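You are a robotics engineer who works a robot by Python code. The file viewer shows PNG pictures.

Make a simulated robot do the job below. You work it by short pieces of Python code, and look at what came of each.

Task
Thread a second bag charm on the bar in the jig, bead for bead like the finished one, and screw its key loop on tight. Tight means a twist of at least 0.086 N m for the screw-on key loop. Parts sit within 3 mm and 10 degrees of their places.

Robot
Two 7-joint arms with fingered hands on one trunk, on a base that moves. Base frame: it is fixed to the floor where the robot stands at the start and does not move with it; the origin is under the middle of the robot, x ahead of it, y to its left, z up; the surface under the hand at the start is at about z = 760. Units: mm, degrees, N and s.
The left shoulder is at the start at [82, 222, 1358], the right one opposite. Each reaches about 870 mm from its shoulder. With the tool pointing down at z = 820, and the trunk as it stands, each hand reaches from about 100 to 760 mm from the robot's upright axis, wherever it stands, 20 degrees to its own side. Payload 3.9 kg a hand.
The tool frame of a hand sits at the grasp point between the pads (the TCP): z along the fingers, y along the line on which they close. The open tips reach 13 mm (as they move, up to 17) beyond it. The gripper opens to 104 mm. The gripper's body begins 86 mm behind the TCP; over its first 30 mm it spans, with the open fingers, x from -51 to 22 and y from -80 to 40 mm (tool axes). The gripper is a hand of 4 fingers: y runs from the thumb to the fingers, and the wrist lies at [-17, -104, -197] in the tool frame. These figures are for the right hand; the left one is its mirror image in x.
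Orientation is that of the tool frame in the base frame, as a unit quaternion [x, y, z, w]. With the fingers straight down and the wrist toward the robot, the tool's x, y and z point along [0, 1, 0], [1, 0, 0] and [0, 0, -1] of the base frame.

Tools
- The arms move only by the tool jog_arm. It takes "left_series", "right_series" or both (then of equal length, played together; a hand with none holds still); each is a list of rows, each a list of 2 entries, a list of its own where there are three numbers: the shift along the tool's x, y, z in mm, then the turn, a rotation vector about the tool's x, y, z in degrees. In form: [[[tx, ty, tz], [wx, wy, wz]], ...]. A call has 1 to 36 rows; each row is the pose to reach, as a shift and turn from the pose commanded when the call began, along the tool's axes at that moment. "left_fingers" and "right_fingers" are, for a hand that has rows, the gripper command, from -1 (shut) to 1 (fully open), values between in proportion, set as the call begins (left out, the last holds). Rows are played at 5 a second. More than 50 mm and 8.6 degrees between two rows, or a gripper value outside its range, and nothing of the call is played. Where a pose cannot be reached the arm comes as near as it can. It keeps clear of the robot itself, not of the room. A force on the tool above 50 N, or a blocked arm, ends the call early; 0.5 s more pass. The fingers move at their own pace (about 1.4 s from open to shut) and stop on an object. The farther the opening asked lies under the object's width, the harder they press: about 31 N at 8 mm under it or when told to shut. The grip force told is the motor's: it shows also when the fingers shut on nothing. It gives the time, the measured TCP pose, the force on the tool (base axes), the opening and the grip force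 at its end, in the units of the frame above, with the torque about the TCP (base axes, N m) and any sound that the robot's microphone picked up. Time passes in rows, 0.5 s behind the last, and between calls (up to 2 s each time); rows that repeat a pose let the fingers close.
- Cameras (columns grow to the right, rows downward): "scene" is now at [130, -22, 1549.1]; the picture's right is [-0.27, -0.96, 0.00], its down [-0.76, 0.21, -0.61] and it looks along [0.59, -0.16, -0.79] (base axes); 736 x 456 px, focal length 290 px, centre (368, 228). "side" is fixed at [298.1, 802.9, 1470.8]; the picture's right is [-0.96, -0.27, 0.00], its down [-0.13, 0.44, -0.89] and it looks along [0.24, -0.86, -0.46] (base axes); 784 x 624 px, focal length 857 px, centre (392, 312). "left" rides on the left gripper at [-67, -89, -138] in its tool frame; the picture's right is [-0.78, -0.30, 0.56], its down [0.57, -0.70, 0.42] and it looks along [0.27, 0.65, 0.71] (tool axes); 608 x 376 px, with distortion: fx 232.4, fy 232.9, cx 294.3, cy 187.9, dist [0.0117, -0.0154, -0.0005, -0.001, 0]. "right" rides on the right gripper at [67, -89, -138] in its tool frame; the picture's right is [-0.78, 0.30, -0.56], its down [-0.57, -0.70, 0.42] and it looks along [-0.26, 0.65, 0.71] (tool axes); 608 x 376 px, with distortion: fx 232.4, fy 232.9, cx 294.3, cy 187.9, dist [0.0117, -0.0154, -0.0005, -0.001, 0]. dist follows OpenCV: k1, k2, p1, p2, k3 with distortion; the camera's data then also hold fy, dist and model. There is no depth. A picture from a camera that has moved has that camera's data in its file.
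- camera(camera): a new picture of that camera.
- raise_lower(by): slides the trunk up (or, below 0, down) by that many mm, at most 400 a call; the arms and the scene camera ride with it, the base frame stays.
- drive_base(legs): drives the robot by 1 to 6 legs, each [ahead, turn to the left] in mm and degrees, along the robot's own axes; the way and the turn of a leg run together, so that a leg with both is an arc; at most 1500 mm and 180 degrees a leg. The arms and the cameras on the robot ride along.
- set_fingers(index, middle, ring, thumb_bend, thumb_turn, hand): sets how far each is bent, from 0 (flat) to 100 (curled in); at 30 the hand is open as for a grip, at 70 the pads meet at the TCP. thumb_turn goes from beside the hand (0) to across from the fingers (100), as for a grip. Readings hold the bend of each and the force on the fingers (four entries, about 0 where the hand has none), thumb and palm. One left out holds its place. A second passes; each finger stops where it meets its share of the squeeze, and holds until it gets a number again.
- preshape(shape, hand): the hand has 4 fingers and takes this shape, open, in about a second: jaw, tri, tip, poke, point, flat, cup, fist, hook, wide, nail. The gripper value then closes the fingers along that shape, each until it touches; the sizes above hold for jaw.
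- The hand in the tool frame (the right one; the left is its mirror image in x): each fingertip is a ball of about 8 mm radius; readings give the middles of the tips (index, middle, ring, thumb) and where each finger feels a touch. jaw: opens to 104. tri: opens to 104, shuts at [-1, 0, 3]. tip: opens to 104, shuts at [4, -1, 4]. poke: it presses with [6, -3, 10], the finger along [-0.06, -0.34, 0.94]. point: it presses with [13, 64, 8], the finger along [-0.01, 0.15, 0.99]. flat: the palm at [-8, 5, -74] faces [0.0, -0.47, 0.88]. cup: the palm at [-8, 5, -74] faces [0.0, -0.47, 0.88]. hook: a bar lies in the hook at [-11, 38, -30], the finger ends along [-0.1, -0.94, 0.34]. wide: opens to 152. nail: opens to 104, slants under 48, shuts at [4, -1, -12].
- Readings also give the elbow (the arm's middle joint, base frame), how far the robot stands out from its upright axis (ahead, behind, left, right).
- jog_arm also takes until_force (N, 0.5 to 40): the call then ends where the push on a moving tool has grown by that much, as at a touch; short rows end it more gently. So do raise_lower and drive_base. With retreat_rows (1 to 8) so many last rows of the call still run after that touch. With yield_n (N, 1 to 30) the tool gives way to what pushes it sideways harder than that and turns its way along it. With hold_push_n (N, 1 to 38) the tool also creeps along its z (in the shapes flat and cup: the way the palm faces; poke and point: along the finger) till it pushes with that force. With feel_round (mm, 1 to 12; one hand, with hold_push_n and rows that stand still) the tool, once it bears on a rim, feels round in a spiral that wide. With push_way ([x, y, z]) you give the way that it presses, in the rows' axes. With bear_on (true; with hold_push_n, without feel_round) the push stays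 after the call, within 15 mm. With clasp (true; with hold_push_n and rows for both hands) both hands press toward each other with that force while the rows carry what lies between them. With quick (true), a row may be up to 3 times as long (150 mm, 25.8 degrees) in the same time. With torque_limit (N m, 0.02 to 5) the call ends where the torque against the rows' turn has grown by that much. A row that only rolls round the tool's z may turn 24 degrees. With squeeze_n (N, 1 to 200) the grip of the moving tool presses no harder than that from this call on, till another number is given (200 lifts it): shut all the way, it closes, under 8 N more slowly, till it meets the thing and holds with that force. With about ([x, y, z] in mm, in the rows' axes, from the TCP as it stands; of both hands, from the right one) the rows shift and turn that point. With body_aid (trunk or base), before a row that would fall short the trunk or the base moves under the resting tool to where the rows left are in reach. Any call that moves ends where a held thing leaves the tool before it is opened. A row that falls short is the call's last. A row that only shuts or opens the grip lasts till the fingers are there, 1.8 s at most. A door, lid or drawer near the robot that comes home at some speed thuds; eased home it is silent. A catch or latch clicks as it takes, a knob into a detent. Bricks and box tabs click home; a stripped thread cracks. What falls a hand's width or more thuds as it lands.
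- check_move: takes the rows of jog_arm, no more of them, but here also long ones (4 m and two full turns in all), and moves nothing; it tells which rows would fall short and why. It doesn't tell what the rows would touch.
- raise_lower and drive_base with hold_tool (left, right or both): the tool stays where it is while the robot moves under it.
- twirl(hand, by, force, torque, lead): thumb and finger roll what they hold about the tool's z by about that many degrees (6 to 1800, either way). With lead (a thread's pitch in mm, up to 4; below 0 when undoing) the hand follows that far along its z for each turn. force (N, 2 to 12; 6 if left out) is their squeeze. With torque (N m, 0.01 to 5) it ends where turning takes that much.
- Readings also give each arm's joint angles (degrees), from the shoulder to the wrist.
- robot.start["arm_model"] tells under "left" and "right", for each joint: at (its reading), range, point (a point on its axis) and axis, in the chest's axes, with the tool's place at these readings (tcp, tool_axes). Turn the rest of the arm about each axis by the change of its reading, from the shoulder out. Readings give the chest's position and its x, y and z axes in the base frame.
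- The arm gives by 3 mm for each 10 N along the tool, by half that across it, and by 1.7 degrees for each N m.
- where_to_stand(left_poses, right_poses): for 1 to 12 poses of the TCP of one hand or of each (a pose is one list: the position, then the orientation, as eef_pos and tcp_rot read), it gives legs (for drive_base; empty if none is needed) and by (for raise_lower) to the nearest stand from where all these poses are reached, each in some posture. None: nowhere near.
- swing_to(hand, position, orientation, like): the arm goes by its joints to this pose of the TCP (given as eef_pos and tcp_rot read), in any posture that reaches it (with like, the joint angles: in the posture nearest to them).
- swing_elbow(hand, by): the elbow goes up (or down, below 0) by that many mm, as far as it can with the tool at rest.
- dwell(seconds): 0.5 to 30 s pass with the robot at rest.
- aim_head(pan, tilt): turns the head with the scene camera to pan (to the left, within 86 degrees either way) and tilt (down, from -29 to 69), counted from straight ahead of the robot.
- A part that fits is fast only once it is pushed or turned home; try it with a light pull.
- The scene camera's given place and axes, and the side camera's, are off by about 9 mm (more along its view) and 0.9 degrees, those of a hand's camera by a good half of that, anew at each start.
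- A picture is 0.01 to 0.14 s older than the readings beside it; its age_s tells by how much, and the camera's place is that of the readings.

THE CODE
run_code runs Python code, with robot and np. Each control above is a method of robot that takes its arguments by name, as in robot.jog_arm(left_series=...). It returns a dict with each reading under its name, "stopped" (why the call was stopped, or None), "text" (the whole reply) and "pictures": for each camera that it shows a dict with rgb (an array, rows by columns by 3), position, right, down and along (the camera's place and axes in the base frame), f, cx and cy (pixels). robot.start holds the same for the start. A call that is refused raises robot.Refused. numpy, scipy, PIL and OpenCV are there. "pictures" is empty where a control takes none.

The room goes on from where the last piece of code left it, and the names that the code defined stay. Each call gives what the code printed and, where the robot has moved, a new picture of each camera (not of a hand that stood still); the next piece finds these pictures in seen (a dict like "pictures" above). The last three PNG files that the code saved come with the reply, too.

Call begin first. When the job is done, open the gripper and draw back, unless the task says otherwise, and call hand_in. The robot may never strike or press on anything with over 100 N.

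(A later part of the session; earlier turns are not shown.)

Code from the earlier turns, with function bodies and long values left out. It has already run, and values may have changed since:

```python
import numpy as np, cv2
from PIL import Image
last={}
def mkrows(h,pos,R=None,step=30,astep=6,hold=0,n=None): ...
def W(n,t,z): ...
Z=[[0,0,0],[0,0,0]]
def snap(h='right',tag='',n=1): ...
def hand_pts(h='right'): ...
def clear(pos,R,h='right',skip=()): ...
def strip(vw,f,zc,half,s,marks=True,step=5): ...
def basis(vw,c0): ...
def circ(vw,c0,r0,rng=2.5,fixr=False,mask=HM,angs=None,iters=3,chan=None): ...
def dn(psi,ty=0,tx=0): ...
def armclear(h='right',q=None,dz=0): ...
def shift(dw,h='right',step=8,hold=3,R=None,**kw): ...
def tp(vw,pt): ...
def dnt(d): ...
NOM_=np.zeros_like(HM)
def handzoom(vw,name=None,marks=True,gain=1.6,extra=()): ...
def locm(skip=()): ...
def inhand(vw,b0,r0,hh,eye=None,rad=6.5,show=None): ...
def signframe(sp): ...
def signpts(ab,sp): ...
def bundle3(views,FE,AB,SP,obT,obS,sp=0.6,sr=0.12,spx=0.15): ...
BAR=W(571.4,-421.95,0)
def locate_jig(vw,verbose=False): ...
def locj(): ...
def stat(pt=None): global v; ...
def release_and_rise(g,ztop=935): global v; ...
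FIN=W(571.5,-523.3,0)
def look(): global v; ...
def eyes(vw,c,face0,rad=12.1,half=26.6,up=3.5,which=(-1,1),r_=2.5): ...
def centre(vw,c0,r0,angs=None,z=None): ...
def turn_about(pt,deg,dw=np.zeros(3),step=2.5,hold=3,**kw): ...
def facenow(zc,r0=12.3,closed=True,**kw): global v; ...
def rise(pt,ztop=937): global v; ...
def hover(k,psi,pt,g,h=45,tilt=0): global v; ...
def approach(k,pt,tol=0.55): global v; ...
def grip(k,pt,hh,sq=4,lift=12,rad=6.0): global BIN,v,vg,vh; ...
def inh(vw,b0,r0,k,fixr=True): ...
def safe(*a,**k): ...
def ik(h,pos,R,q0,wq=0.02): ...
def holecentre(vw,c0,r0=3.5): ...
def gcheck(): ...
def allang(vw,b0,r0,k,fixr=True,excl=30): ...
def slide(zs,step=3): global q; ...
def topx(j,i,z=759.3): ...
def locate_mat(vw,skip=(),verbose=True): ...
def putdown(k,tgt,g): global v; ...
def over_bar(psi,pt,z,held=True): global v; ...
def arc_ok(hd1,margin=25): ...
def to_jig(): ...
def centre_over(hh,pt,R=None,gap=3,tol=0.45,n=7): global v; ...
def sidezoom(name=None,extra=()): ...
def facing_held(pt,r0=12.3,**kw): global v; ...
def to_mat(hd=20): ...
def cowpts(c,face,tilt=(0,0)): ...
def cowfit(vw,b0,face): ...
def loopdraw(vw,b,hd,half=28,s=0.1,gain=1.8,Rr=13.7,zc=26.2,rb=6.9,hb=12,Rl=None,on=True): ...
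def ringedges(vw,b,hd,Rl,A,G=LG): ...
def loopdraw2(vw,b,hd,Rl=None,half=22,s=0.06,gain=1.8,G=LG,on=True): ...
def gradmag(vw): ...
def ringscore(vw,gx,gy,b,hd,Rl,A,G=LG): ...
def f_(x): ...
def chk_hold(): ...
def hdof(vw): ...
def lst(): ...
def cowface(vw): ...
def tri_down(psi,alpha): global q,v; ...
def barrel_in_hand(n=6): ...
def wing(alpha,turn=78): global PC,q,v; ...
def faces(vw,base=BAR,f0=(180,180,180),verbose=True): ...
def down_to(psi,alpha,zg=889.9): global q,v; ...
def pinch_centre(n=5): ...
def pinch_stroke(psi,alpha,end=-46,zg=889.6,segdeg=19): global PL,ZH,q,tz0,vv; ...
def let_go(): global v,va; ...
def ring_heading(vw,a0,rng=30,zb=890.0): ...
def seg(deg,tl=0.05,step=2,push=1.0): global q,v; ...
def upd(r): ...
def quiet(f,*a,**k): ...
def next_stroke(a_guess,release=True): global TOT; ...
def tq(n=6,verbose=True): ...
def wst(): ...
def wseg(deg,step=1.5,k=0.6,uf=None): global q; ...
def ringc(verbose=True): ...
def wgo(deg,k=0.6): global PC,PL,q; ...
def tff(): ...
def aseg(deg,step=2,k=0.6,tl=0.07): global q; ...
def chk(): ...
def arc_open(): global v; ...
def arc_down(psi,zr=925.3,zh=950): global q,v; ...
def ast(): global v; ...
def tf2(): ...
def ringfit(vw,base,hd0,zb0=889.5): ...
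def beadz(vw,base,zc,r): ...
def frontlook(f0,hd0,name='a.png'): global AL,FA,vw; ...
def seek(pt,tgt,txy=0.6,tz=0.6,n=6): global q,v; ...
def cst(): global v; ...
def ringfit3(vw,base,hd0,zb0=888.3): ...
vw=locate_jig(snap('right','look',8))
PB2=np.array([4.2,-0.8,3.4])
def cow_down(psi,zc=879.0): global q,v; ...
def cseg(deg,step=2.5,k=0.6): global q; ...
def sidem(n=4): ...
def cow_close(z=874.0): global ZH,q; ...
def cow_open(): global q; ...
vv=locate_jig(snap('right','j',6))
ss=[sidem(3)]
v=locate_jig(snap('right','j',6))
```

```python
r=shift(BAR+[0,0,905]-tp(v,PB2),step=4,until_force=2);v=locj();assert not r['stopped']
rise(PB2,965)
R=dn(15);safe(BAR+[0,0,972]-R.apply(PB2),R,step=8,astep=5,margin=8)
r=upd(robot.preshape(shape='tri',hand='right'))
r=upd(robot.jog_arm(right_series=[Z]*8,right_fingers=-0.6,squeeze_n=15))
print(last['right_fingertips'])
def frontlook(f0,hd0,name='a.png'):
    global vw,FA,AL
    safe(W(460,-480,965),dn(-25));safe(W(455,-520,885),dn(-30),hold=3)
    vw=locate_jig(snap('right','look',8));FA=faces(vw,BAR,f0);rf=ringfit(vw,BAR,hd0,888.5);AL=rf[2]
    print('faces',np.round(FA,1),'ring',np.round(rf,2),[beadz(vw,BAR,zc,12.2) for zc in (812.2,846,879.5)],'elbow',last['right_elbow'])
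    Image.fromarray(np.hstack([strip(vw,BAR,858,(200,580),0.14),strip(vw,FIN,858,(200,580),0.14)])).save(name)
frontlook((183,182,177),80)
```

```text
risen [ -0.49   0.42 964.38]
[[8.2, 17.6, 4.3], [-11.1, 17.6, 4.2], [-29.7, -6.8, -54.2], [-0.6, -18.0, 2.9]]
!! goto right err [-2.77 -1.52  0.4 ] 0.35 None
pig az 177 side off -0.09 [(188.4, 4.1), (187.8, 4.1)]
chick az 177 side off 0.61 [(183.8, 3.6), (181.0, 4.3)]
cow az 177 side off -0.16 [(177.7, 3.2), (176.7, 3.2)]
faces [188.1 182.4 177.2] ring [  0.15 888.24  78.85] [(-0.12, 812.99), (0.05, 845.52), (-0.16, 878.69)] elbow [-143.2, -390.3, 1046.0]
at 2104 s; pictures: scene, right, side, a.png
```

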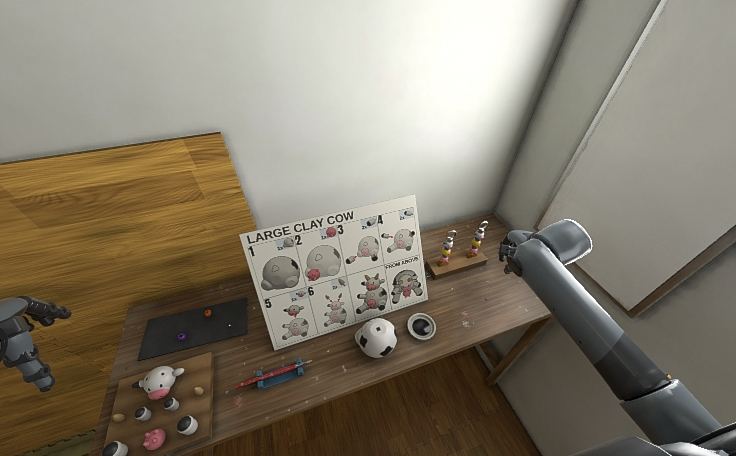

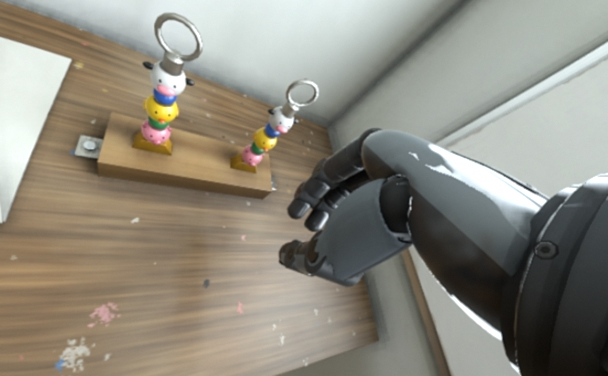

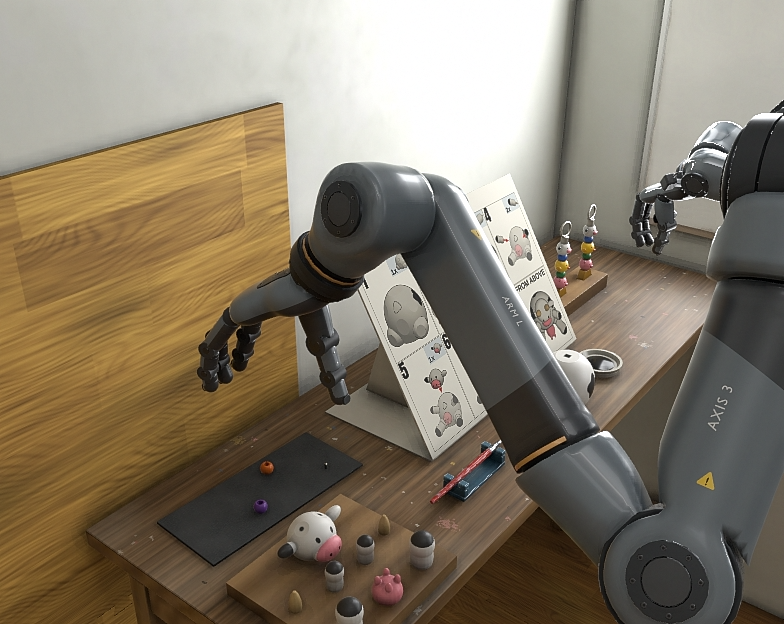

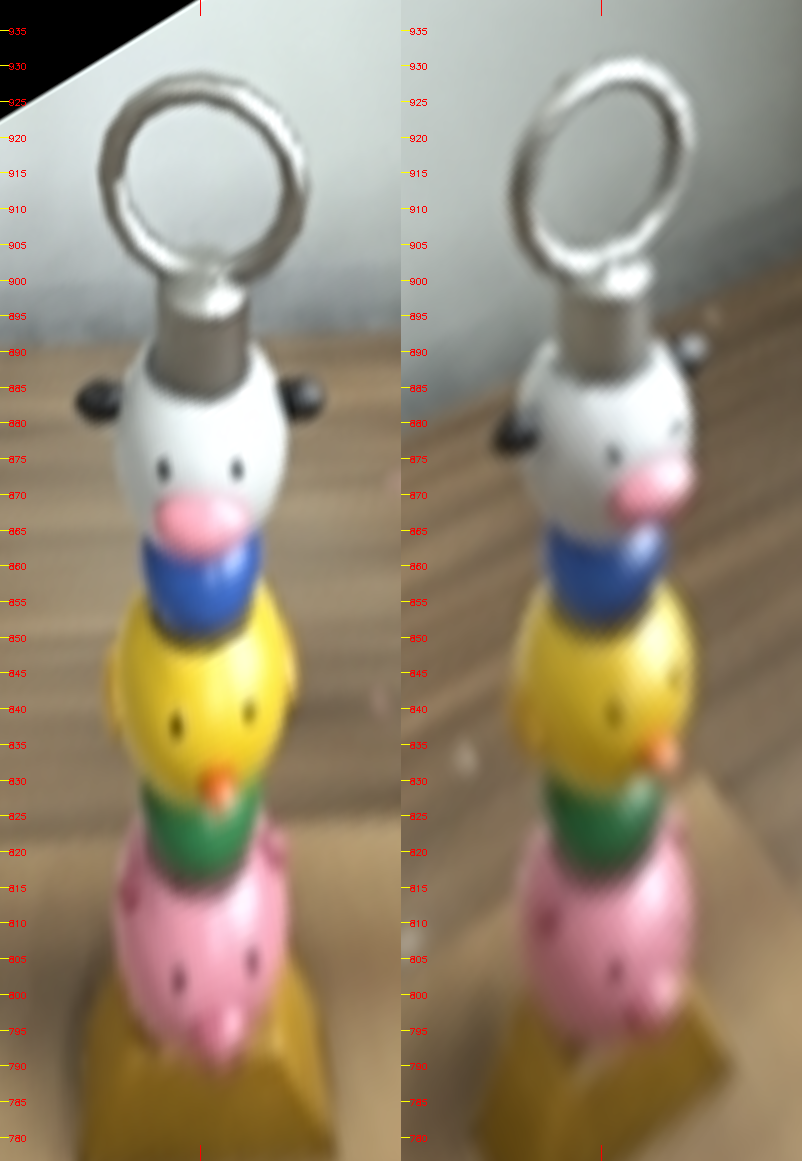

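```python
safe(W(470,-470,985),dn(-10));R=dn(30);safe(BAR+[0,0,975]-R.apply(PB2),R,step=15,astep=5,margin=8,hold=2)
upd(robot.set_fingers(hand='right',index=55,middle=54,thumb_bend=54));upd(robot.dwell(seconds=1));print(last['right_fingertips'],last['right_bend'])
cow_down(60,874.0)
for psi in (80,90,100):
    R=dn(psi);pos=BAR+[0,0,873.3]-R.apply(PB2)
    print(psi,{k:int(x) for k,x in sorted(clear(pos,R).items(),key=lambda a:a[1])[:4]},robot.check_move(right_series=mkrows('right',pos,R,60,8))['text'][:40])
cow_close(873.5);upd(robot.dwell(seconds=2));q=cst();ss=[sidem(3)]
for d in (14,13,13):
    r=cseg(d);ss.append(sidem(3))
    if r['stopped'] or np.linalg.norm(last['right_mean force'])>2.5: break
cow_open();ss.append(sidem(3))
Image.fromarray(np.hstack([strip(x,BAR,855,(140,520),0.16) for x in ss])).save('c.png');handzoom(v,'a.png',gain=1.0);
```

```text
!! goto right err [0.6  0.32 2.8 ] 0.41 None
[[9.1, 27.7, 4.3], [-11.5, 27.9, 3.5], [-29.7, -6.8, -54.2], [-2.1, -29.4, 2.4]] [55.0, 54.0, 95.0, 55.0, 100.0]
  servo err [ 0.42  0.36 -0.28]
[  0.71  -2.12 915.16] [0.0, 0.1, 0.0, 0.0, 0.0, 0.1]
[  0.06   1.81 892.33] [0.0, 0.1, 0.1, 0.0, 0.0, 0.0]
  err [-1.07 -0.31  1.32] [0.1, 0.0, 0.0, 0.0, 0.0, 0.0]
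  err [0.48 0.41 1.32] [0.0, 0.0, 0.0, 0.1, 0.1, 0.0]
  err [-0.8  -0.34  0.76] [0.0, 0.0, 0.1, 0.2, 0.1, 0.0]
  err [ 0.33 -0.69 -0.25] [0.0, 0.0, 0.1, 0.0, 0.0, 0.0]
  err [ 0.25 -0.86 -0.31] [0.0, 0.0, 0.1, 0.0, 0.1, 0.1]
  err [-0.24  0.39 -0.48] [0.1, 0.1, 0.0, 0.0, 0.0, 0.1]
{'fin': 81, 'rwall': 104, 'sign': 151, 'bar': 160}
80 {'bar': -14, 'sign': 13, 'fin': 17, 'rwall': 95} every row is in reach
right fingertips a
90 {'bar': -14, 'sign': 15, 'fin': 17, 'back': 90} every row is in reach
right fingertips a
100 {'bar': -14, 'sign': 9, 'fin': 20, 'back': 69} right hand would fall short: row 5 (row 
psi 60.0 off [ -0.4   0.3 873.4] F [-0.11, 0.06, -0.14] ff 0.2 0.1 Tz 0.03 touch None tips [8.1, 16.2, 4.8] [-0.3, -17.0, 2.7]  
psi 60.0 off [ -0.4   0.3 873.4] F [-0.65, 0.28, -0.3] ff 0.1 0.0 Tz 0.04 touch None tips [7.5, 14.4, 3.7] [-0.3, -17.0, 2.7]  
psi 73.8 off [ -1.    0.8 874.2] F [-0.98, 0.1, -0.47] ff 0.0 0.0 Tz -0.02 touch None tips [7.5, 14.4, 3.7] [-0.2, -17.9, 3.7]  
psi 86.8 off [ -0.2   0.8 874.7] F [-0.88, 0.31, -0.89] ff 0.1 0.0 Tz -0.01 touch None tips [7.5, 14.4, 3.7] [-0.2, -17.9, 3.7]  
psi 96.3 off [ -1.8   1.7 875.1] F None ff 0.1 0.1 Tz -0.01 touch None tips [7.5, 14.4, 3.7] [-0.2, -16.4, 3.1]  
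Traceback (most recent call last):
  File "code231", line 10, in <module>
    if r['stopped'] or np.linalg.norm(last['right_mean force'])>2.5: break
                                      ~~~~^^^^^^^^^^^^^^^^^^^^
KeyError: 'right_mean force'
at 2143 s; pictures: scene, right, side
```

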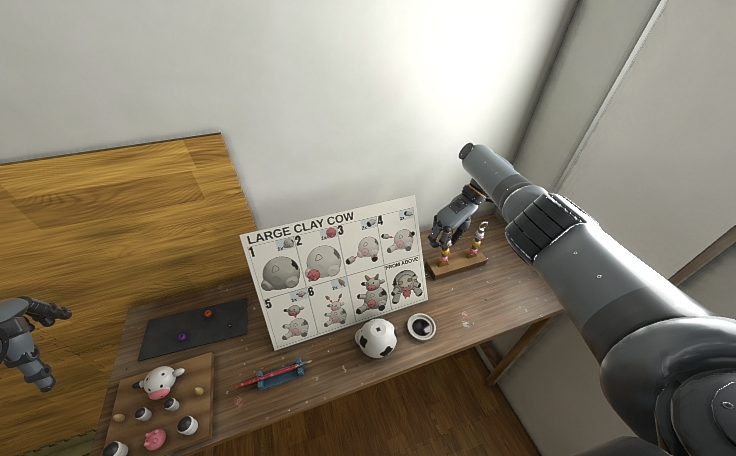

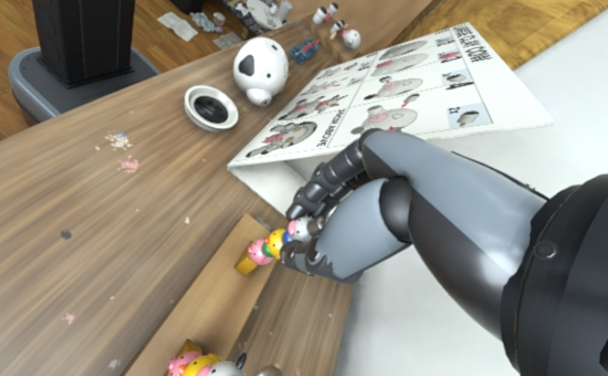

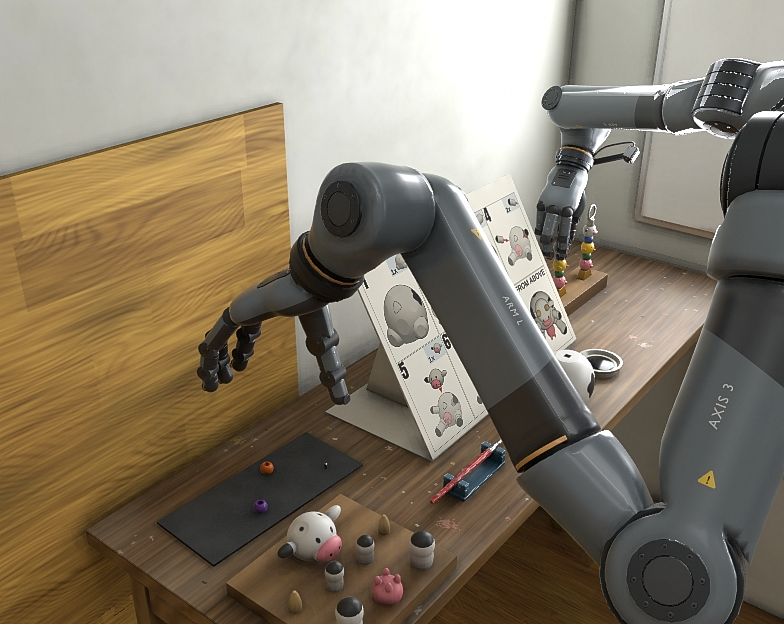

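```python
print(last['text'][:300]);print(last['text'][-200:])
cow_open();ss.append(sidem(3))
Image.fromarray(np.hstack([strip(x,BAR,855,(140,520),0.16) for x in ss])).save('c.png');a1=handzoom(v,gain=1.0)
ZH=874.5
for d in (-12,-25,-25):
    r=cseg(d,step=4,k=0.8)
    assert not r['stopped'] and np.linalg.norm(last['right_force'])<2
v=locate_jig(snap('right','j',6));print(faces(v,BAR,(195,205,203)))
Image.fromarray(np.hstack([a1,handzoom(v,gain=1.2)])).save('a.png');print(last['right_elbow'],last['right_joint angles'],armclear())
```

```text
clock: 2141.6
left_eef_pos: [577.5, 161.6, 1033.1]
left_tcp_rot: [0.759, 0.651, -0.001, -0.001]
left_force: [-0.1, 0.1, 0.0]
left_wrist_torque: [0.0, -0.03, -0.02]
left_opening: 103.3
left_gripper_force: 0.2
left_shape: jaw
left_bend: [30.0, 30.0, 30.0, 30.0, 98.0]
left_finger forces: [0.1, 0.0, 0.1
]
stands out: [701.0, 240.0, 472.0, 518.0]
chest position: [-1.2, -0.0, 1271.1]
chest axes: [[0.8896, -0.4567, -0.0001], [0.4567, 0.8896, -0.0002], [0.0002, 0.0001, 1.0]]
head pan, tilt: [-14.9, 44.9]
psi 96.3 off [ -1.9   1.  875. ] F [-0.01, 0.05, 0.09] ff 0.0 0.0 Tz 0.01 touch None tips [8.8, 27.2, 3.7] [-1.6, -28.4, 2.8]  
psi 84.6 off [ -0.5  -0.1 874.8] F [0.21, 0.39, -0.19] ff 0.0 0.1 Tz 0.02 touch None tips [8.8, 27.2, 3.7] [-1.6, -28.4, 2.8]  
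psi 59.6 off [  0.5  -0.5 874.7] F [-0.09, 0.03, 0.21] ff 0.0 0.1 Tz 0.0 touch None tips [8.8, 27.2, 3.7] [-1.6, -28.4, 2.8]  
psi 34.4 off [ -0.1   0.2 873.1] F [0.01, -0.03, -0.13] ff 0.0 0.1 Tz 0.0 touch None tips [8.8, 27.2, 3.7] [-1.6, -28.4, 2.8]  
pig az 179 side off 0.05 [(187.7, -5.7), (207.9, 2.9)]
chick az 179 side off 0.12 [(206.2, 3.4), (221.3, -2.1)]
cow az 179 side off 0.0 [(199.5, 3.0), (197.0, 3.0)]
[197.8, 213.75, 198.25]
[-38.6, -486.1, 1128.0] [22.4, 56.5, -24.5, 82.7, 80.0, -54.2, -33.0] {'fin': 97, 'rwall': 123, 'sign': 157, 'bar': 162}
at 2153 s; pictures: scene, right, side, c.png, a.png
```

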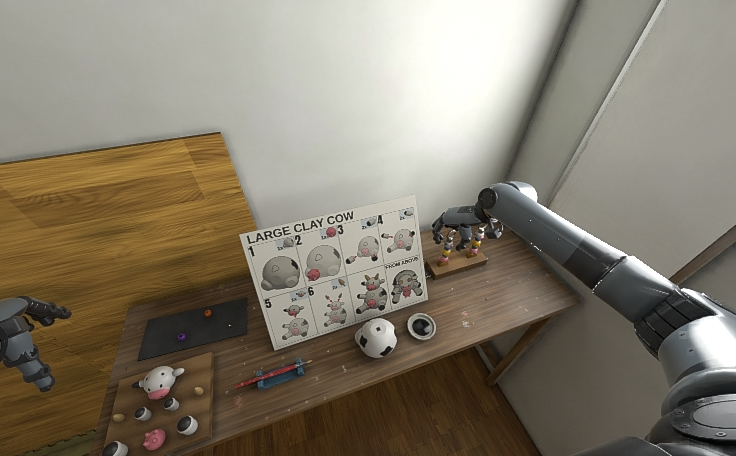

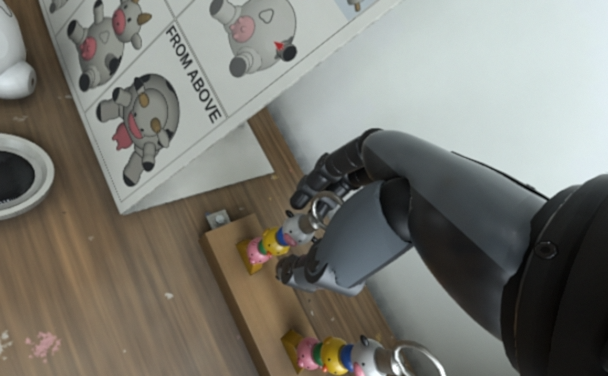

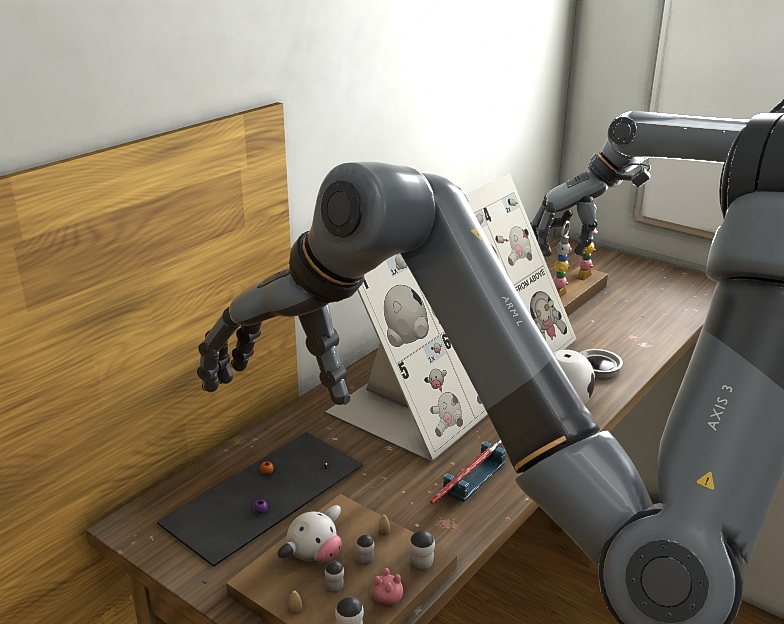

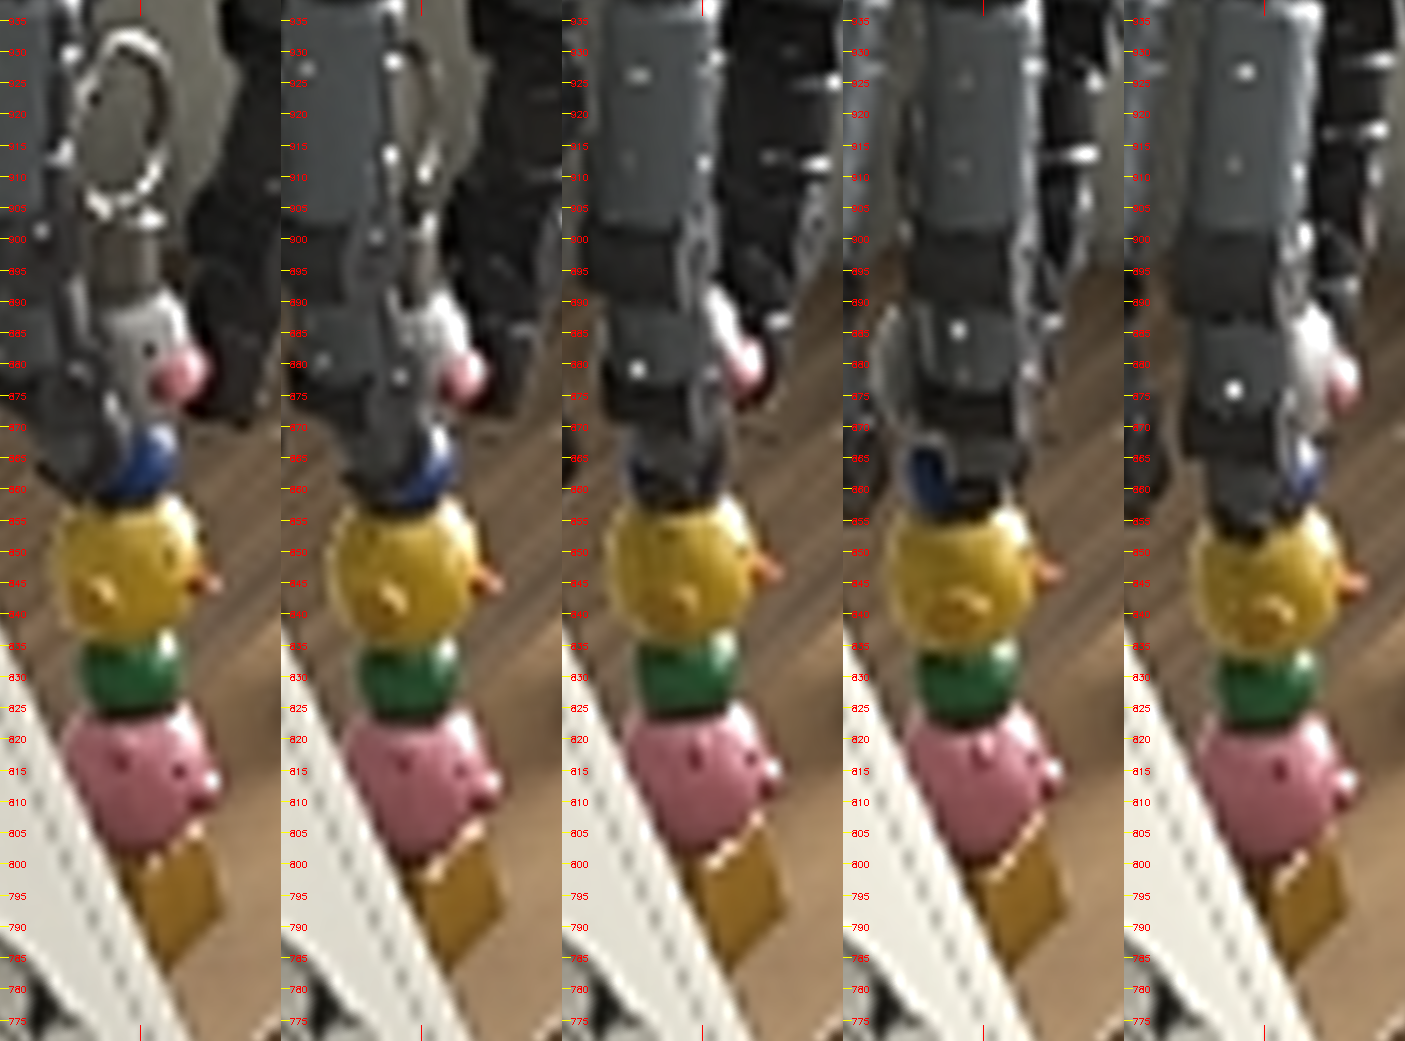

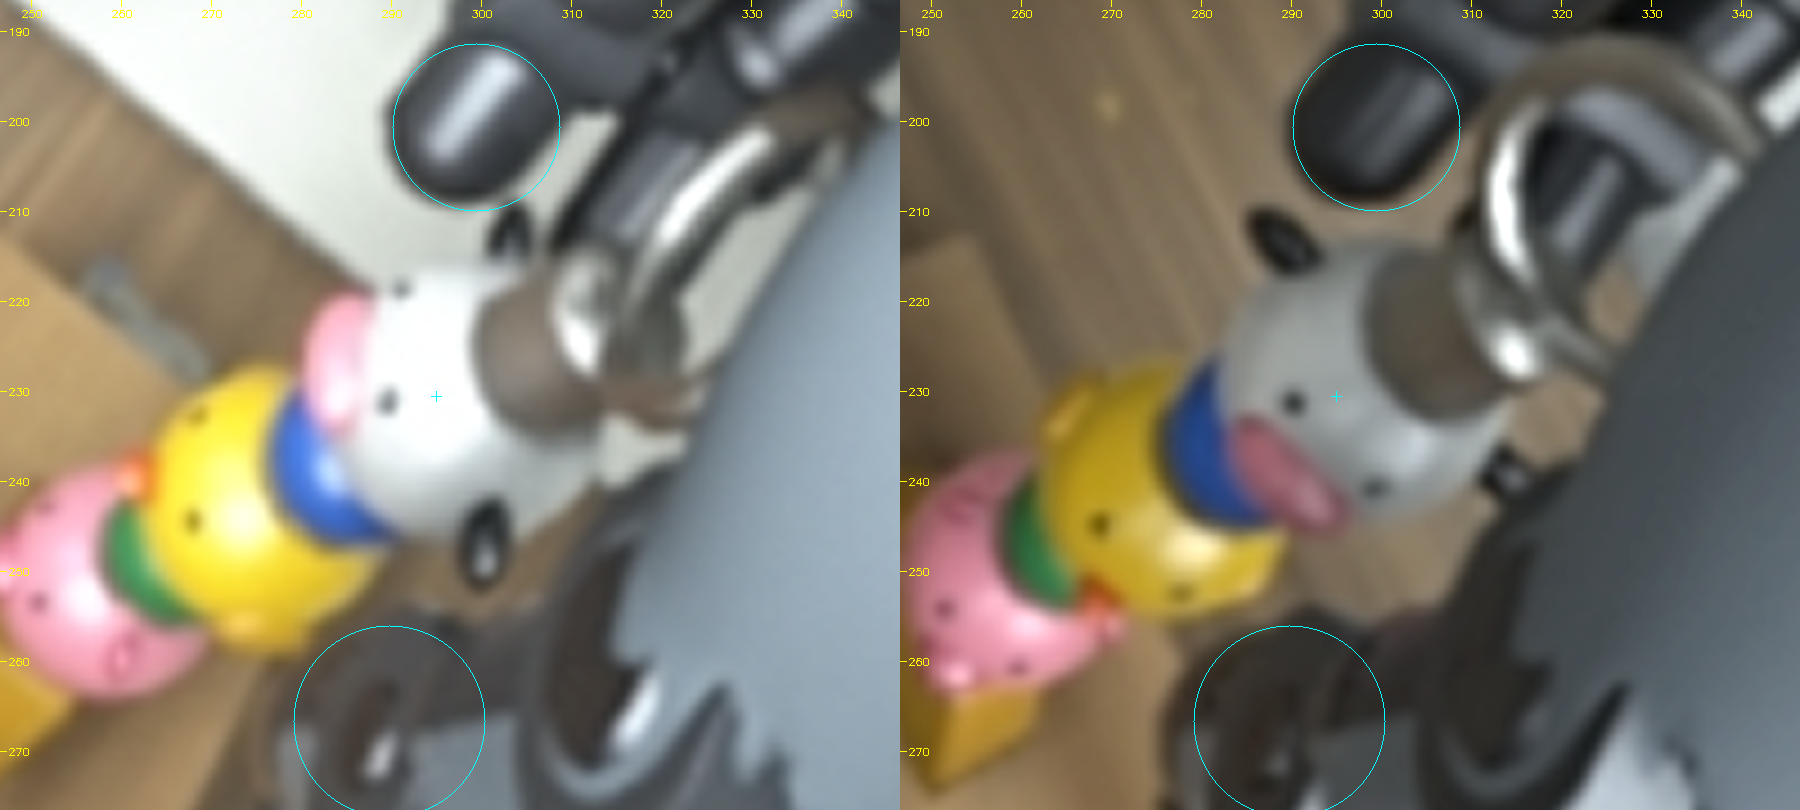

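```python
r=shift(BAR+[0,0,905]-tp(v,PB2),step=4,until_force=2);v=locj();assert not r['stopped']
rise(PB2,965)
R=dn(10);safe(BAR+[0,0,972]-R.apply(PB2),R,step=8,astep=5,margin=8)
frontlook((205,206,198),100)
safe(W(440,-470,900),dn(-10),hold=2)
upd(robot.preshape(shape='point',hand='right'));print(last['right_fingertips'],last['right_bend'])
for psi,ty,tx in ((0,30,0),(0,-30,0),(0,0,30),(0,0,-30)):
    R=dn(psi,ty,tx);print(psi,ty,tx,[dnt(R.apply(a)).round(2) for a in np.eye(3)])
```

```text
risen [ -2.62  -0.38 965.41]
!! goto right err [ 2.96  1.15 -0.3 ] 0.37 None
!! goto right err [-2.19 -3.03  1.1 ] 0.36 None
!! goto right err [1.43 3.08 2.1 ] 0.39 None
pig az 175 side off 0.15 [(206.3, 4.1), (226.5, -1.2)]
chick az 175 side off 0.21 [(206.4, 3.5), (226.9, -1.3)]
cow az 175 side off -0.14 [(199.0, 3.1), (198.7, 3.3)]
faces [216.4 216.6 198.8] ring [  0.04 888.06  92.64] [(0.2, 811.87), (0.23, 845.61), (-0.12, 879.22)] elbow [-170.0, -449.0, 1131.3]
!! goto right err [ 0.  -1.8 -2. ] 0.63 None
[[12.6, 64.9, -0.8], [-11.4, -7.9, -51.6], [-30.0, -10.4, -57.8], [21.7, 32.4, -25.5]] [28.0, 97.0, 98.0, 95.0, 83.0]
0 30 0 [array([-0.  ,  0.87,  0.5 ]), array([1., 0., 0.]), array([ 0.  ,  0.5 , -0.87])]
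0 -30 0 [array([-0.  ,  0.87, -0.5 ]), array([ 1.,  0., -0.]), array([-0.  , -0.5 , -0.87])]
0 0 30 [array([-0.,  1.,  0.]), array([ 0.87,  0.  , -0.5 ]), array([-0.5 ,  0.  , -0.87])]
0 0 -30 [array([-0.,  1., -0.]), array([0.87, 0.  , 0.5 ]), array([ 0.5 , -0.  , -0.87])]
at 2166 s; pictures: scene, right, side, a.png
```

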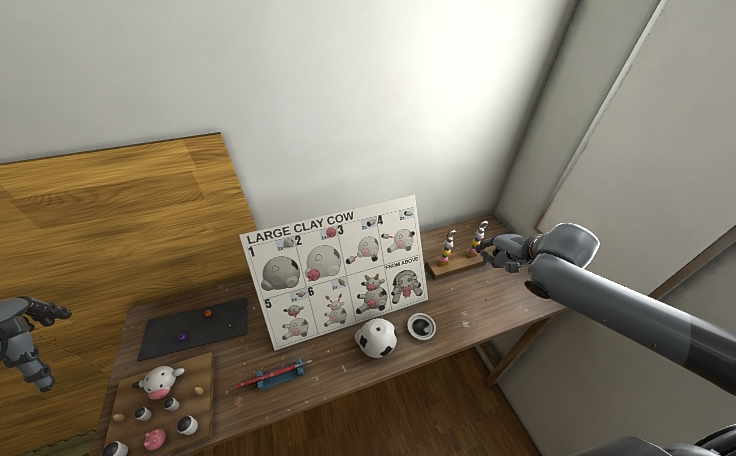

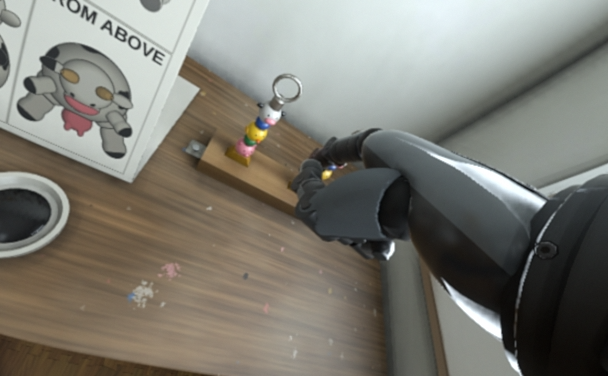

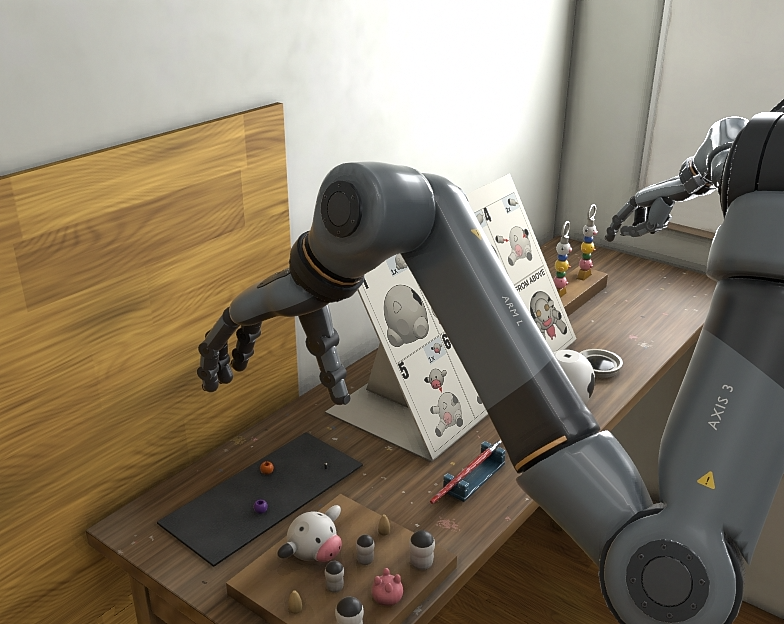

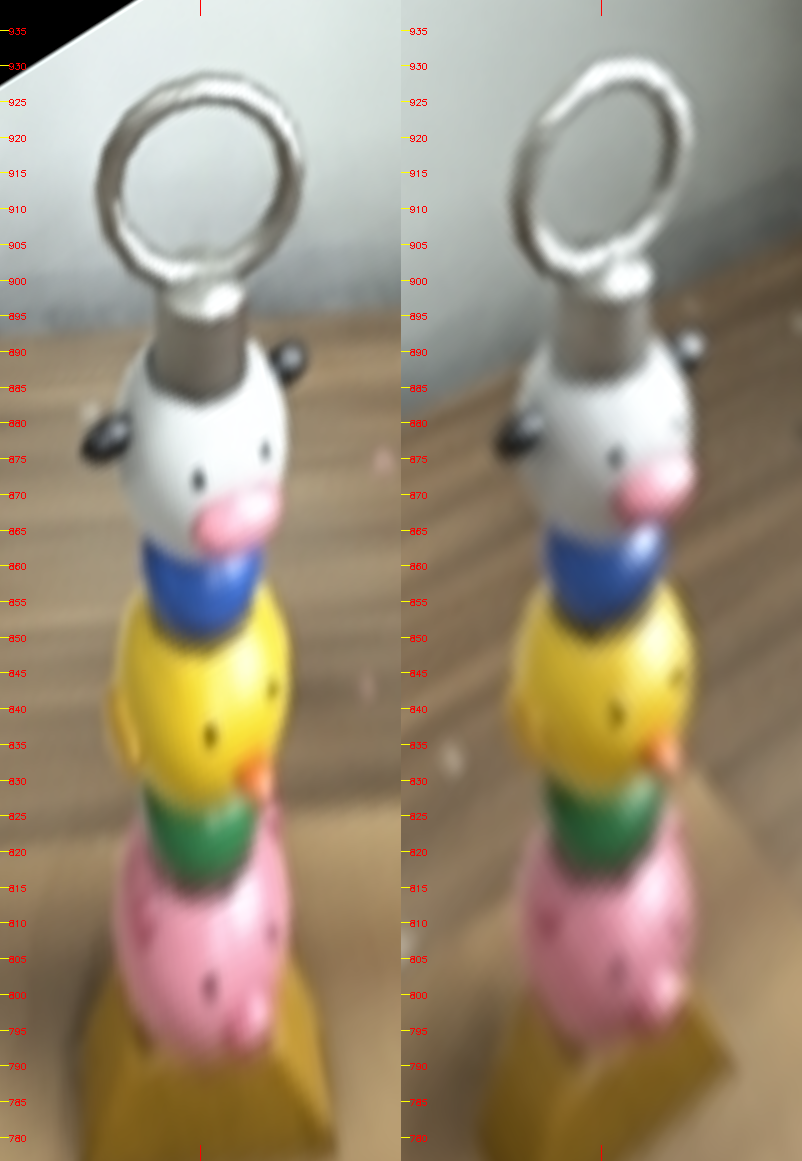

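```python
_hand_pts0=hand_pts
POINT=True
def hand_pts(h='right'):
    if not POINT or h!='right': return _hand_pts0(h)
    pts=[((12.6,65,-1),9),((12,58,-30),11),((12,45,-65),13),((-11,25,-45),15),((-35,22,-48),17),((22,32,-25),11),((10,-5,-35),18),((0,-35,-60),24),((-5,-35,-95),30),((-12,10,-100),38),((-17,-55,-140),45),((67,-89,-138),30),((-17,-104,-197),62),((-17,-125,-245),62)]
    return np.array([p for p,_ in pts],float),np.array([q for _,q in pts],float)
PI=np.array(last['right_fingertips'][0]);RN=dn(0,0,-20)
def pol(r,a,z): return BAR+W(r*np.cos(np.radians(a)),r*np.sin(np.radians(a)),z)
tgt=pol(19.5,250,810)
print({k:int(x) for k,x in clear(tgt-RN.apply(PI),RN).items()},armclear(),last['right_elbow'])
p1=tgt+W(-55,0,70);safe(p1-RN.apply(PI),RN,step=12,astep=4,hold=2);print(armclear(),last['right_elbow'],last['right_joint angles'])
p2=tgt+W(-32,0,25);safe(p2-RN.apply(PI),RN,step=10,astep=4,hold=3);print(armclear(),last['right_elbow'],last['right_joint angles'])
v=locate_jig(snap('right','j',4),True);print(dnt(tp(v,PI)-p2))
Image.fromarray(strip(v,BAR,845,(350,420),0.16)).save('a.png')
```

```text
{'table': 40, 'back': 171, 'rwall': 173, 'sign': 79, 'fin': 38, 'bar': 7, 'cow': 157, 'cowhead': 661, 'board': 563} {'rwall': 148, 'fin': 233, 'table': 267, 'bar': 267} [-191.0, -456.5, 1164.2]
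{'rwall': 158, 'table': 176, 'fin': 233, 'cow': 239} [-213.9, -397.3, 1106.1] [-24.2, 54.1, -9.8, 109.3, 17.9, -17.6, 31.9]
{'table': 133, 'rwall': 155, 'fin': 199, 'cow': 208} [-184.8, -396.3, 1075.1] [-16.7, 48.9, -15.0, 98.5, 17.3, -13.5, 28.8]
jig 7 10 [-1.05  0.21 -0.2  -0.05  0.03 -0.09] med 0.12876985766872906
[ 1.22 -0.24 -0.18]
at 2170 s; pictures: scene, right, side, a.png
```

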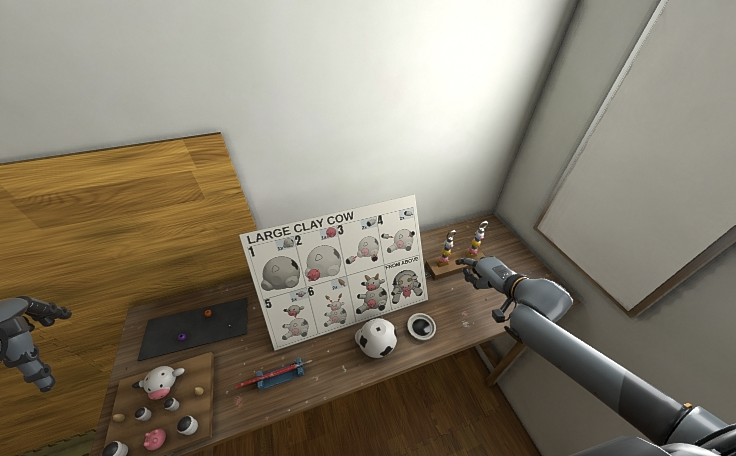

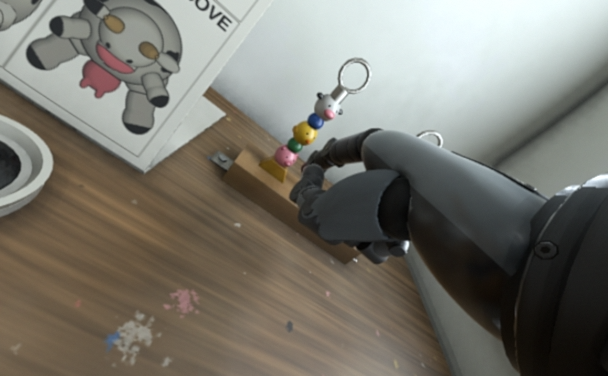

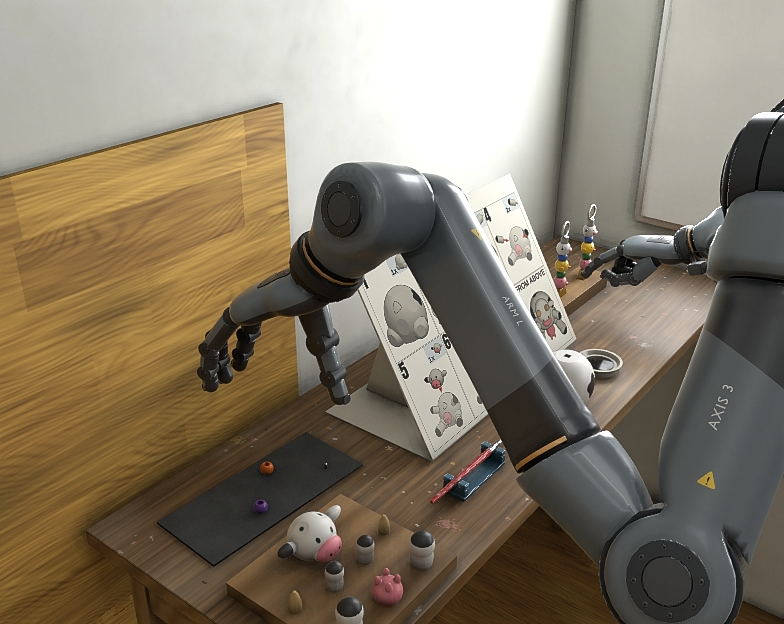

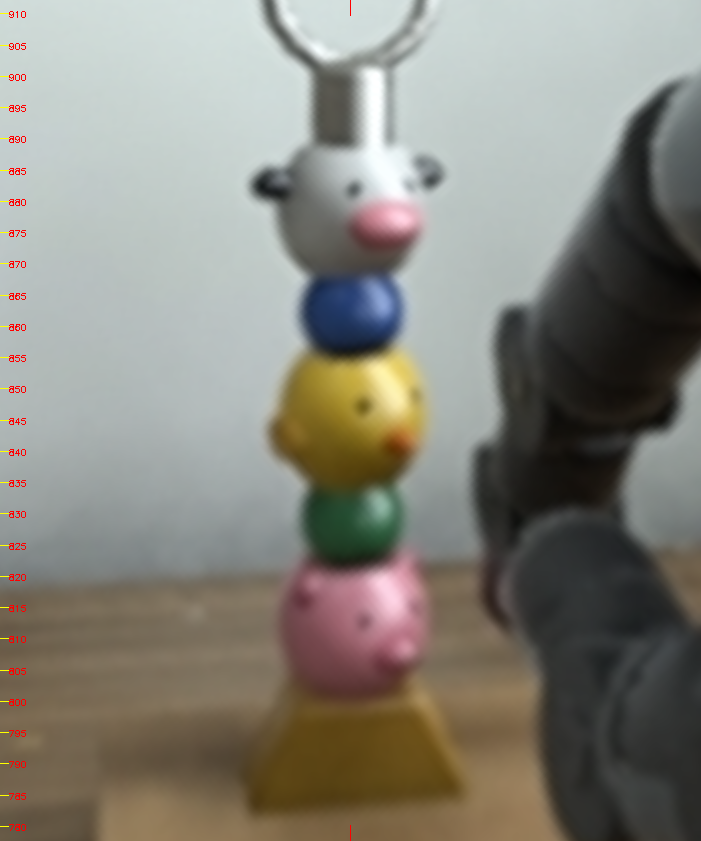

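```python
def faces1(vw,f0,which=-1):
    out=[]
    for (nm,zc,half,up),f_0 in zip((('pig',812.2,26.6,3.8),('chick',845.7,26.6,3.6),('cow',879.1,25.1,3.3)),f0):
        c0=BAR+[0,0,zc]
        f=circ(vw,c0,12.2,1.8,mask=NOM_,angs=np.r_[np.arange(-40,30,2.),np.arange(150,221,2.)] if nm!='pig' else np.arange(120,250,2.),fixr=True)
        o,d,D,e1,e2=basis(vw,c0);c=c0+e1*((f['c']-c0)@e1) if f else c0
        best=None
        for df in (0,-8,8,-16):
            e=eyes(vw,c,f_0+df,half=half,up=up,r_=2.3,which=(which,))[0]
            if abs(e[1]-up)<1.6: best=e;break
        out.append(best[0] if best else np.nan)
    return np.array(out)
def nud(r,a,z=810,n=2,tol=0.6):
    global v,FA
    tgt=pol(r,a,z)
    for i in range(n):
        e=tgt-tp(v,PI)
        if i and np.linalg.norm(e)<tol: break
        rr=shift(e*(1 if i==0 else 0.7),step=2 if np.linalg.norm(e)<10 else 4,until_force=2);v=locate_jig(snap('right','j',4))
        if rr['stopped']: break
    d=dnt(tp(v,PI)-BAR);f=faces1(v,FA);FA=np.where(np.isnan(f),FA,f)
    print('tip r',round(np.hypot(d[0],d[1]),1),'a',round(np.degrees(np.arctan2(d[1],d[0]))%360,1),'z',round(d[2],1),'F',last.get('right_mean force'),'ff',last['right_finger forces'][0],'faces',f,rr['stopped'] or '')
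    return strip(v,BAR,848,(150,380),0.16)
FA=np.array([206,206,199.]);print(faces1(v,FA))
ims=[nud(30,240,815),nud(23,248),nud(20,250)]
Image.fromarray(np.hstack(ims)).save('a.png');Image.fromarray(strip(sidem(),BAR,830,(300,300),0.16)).save('c.png')
```

```text
[201.  207.3 197.2]
tip r 30.4 a 242.0 z 816.0 F [-0.13, -0.52, 0.25] ff 0.1 faces [203.8 208.5 198.9] 
tip r 22.8 a 246.3 z 809.3 F [0.4, 0.3, 0.26] ff 0.0 faces [204.5 207.6 198.4] 
tip r 20.0 a 247.9 z 809.6 F [-0.54, -0.08, -0.03] ff 0.0 faces [206.3 208.3 197.3]
at 2178 s; pictures: scene, right, side, a.png, c.png
```

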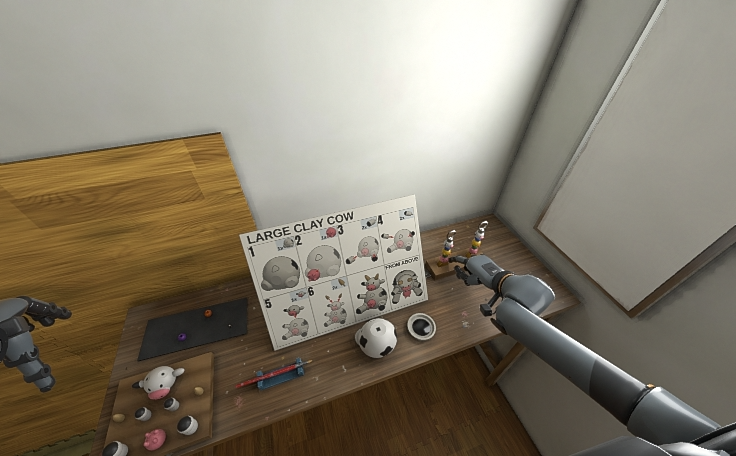

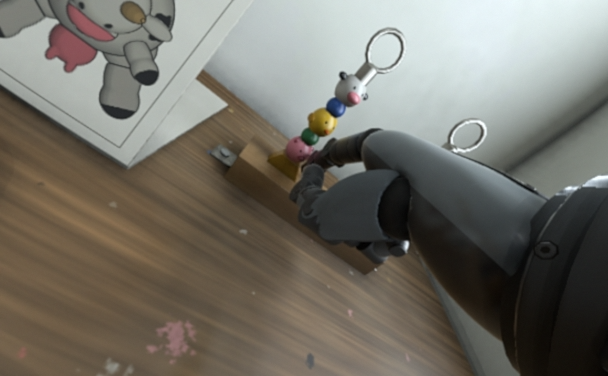

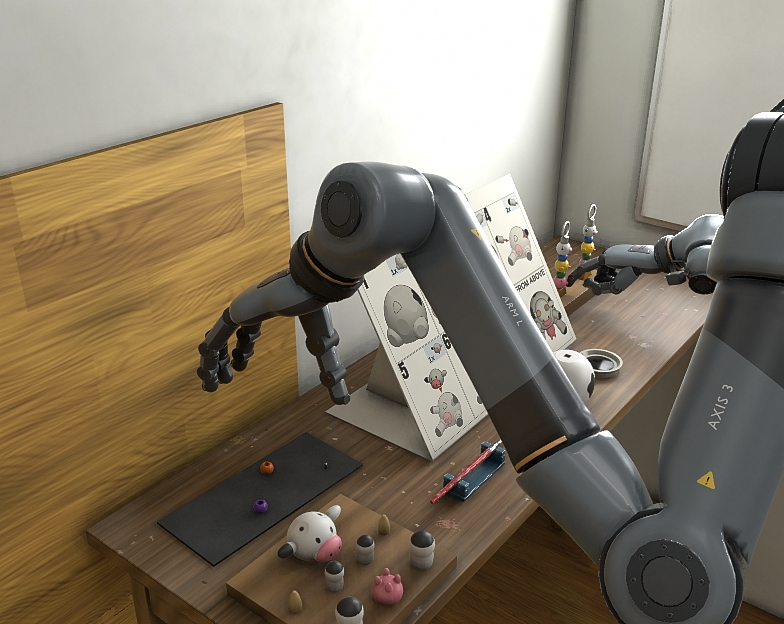

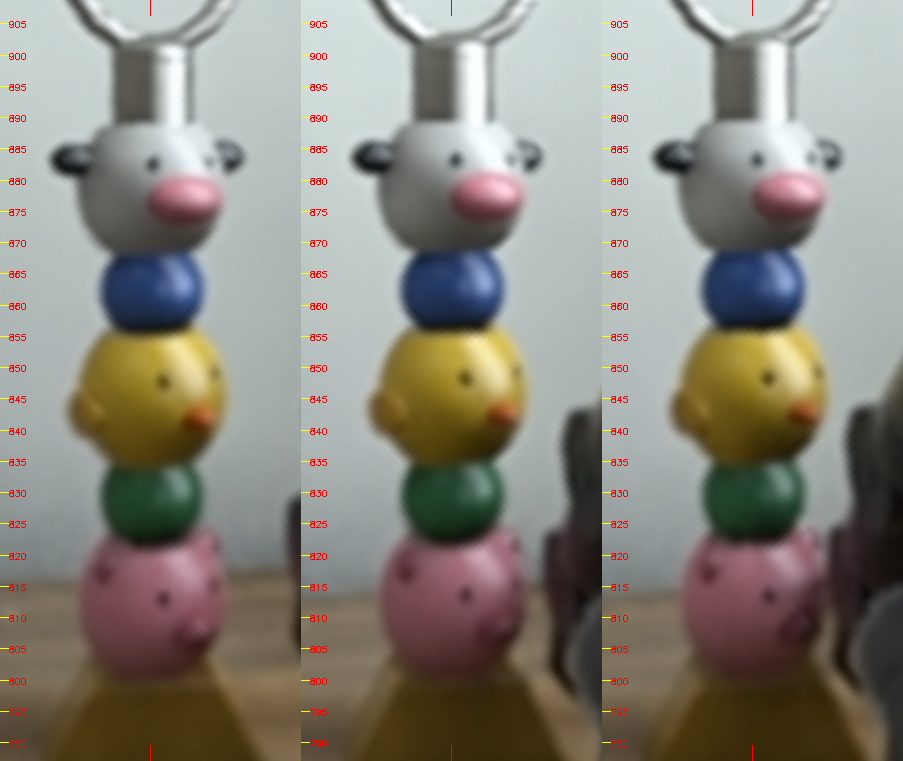

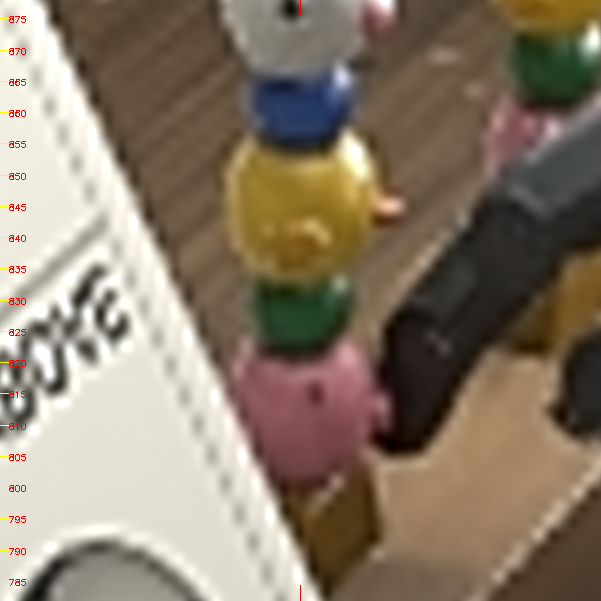

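```python
ims=[]
for a in (240,234,228,222):
    ims.append(nud(19.3,a,810.5))
    if FA[0]<189 or np.linalg.norm(last['right_force'])>2.5: break
Image.fromarray(np.hstack(ims)).save('a.png');Image.fromarray(strip(sidem(),BAR,830,(300,300),0.16)).save('c.png')
```

```text
tip r 19.1 a 241.7 z 810.0 F [0.26, -0.33, -0.04] ff 0.1 faces [206.9 207.6 198.1] 
tip r 19.3 a 234.8 z 810.1 F [0.03, -0.12, -0.08] ff 0.2 faces [204.8 207.6 198.2] 
tip r 19.7 a 227.5 z 809.9 F [-0.35, -0.09, -0.16] ff 0.1 faces [204.2 207.7 197.9] 
tip r 19.1 a 222.1 z 810.7 F [-0.7, -0.34, -1.03] ff 0.9 faces [  nan   nan 187.2]
at 2187 s; pictures: scene, right, side, a.png, c.png
```

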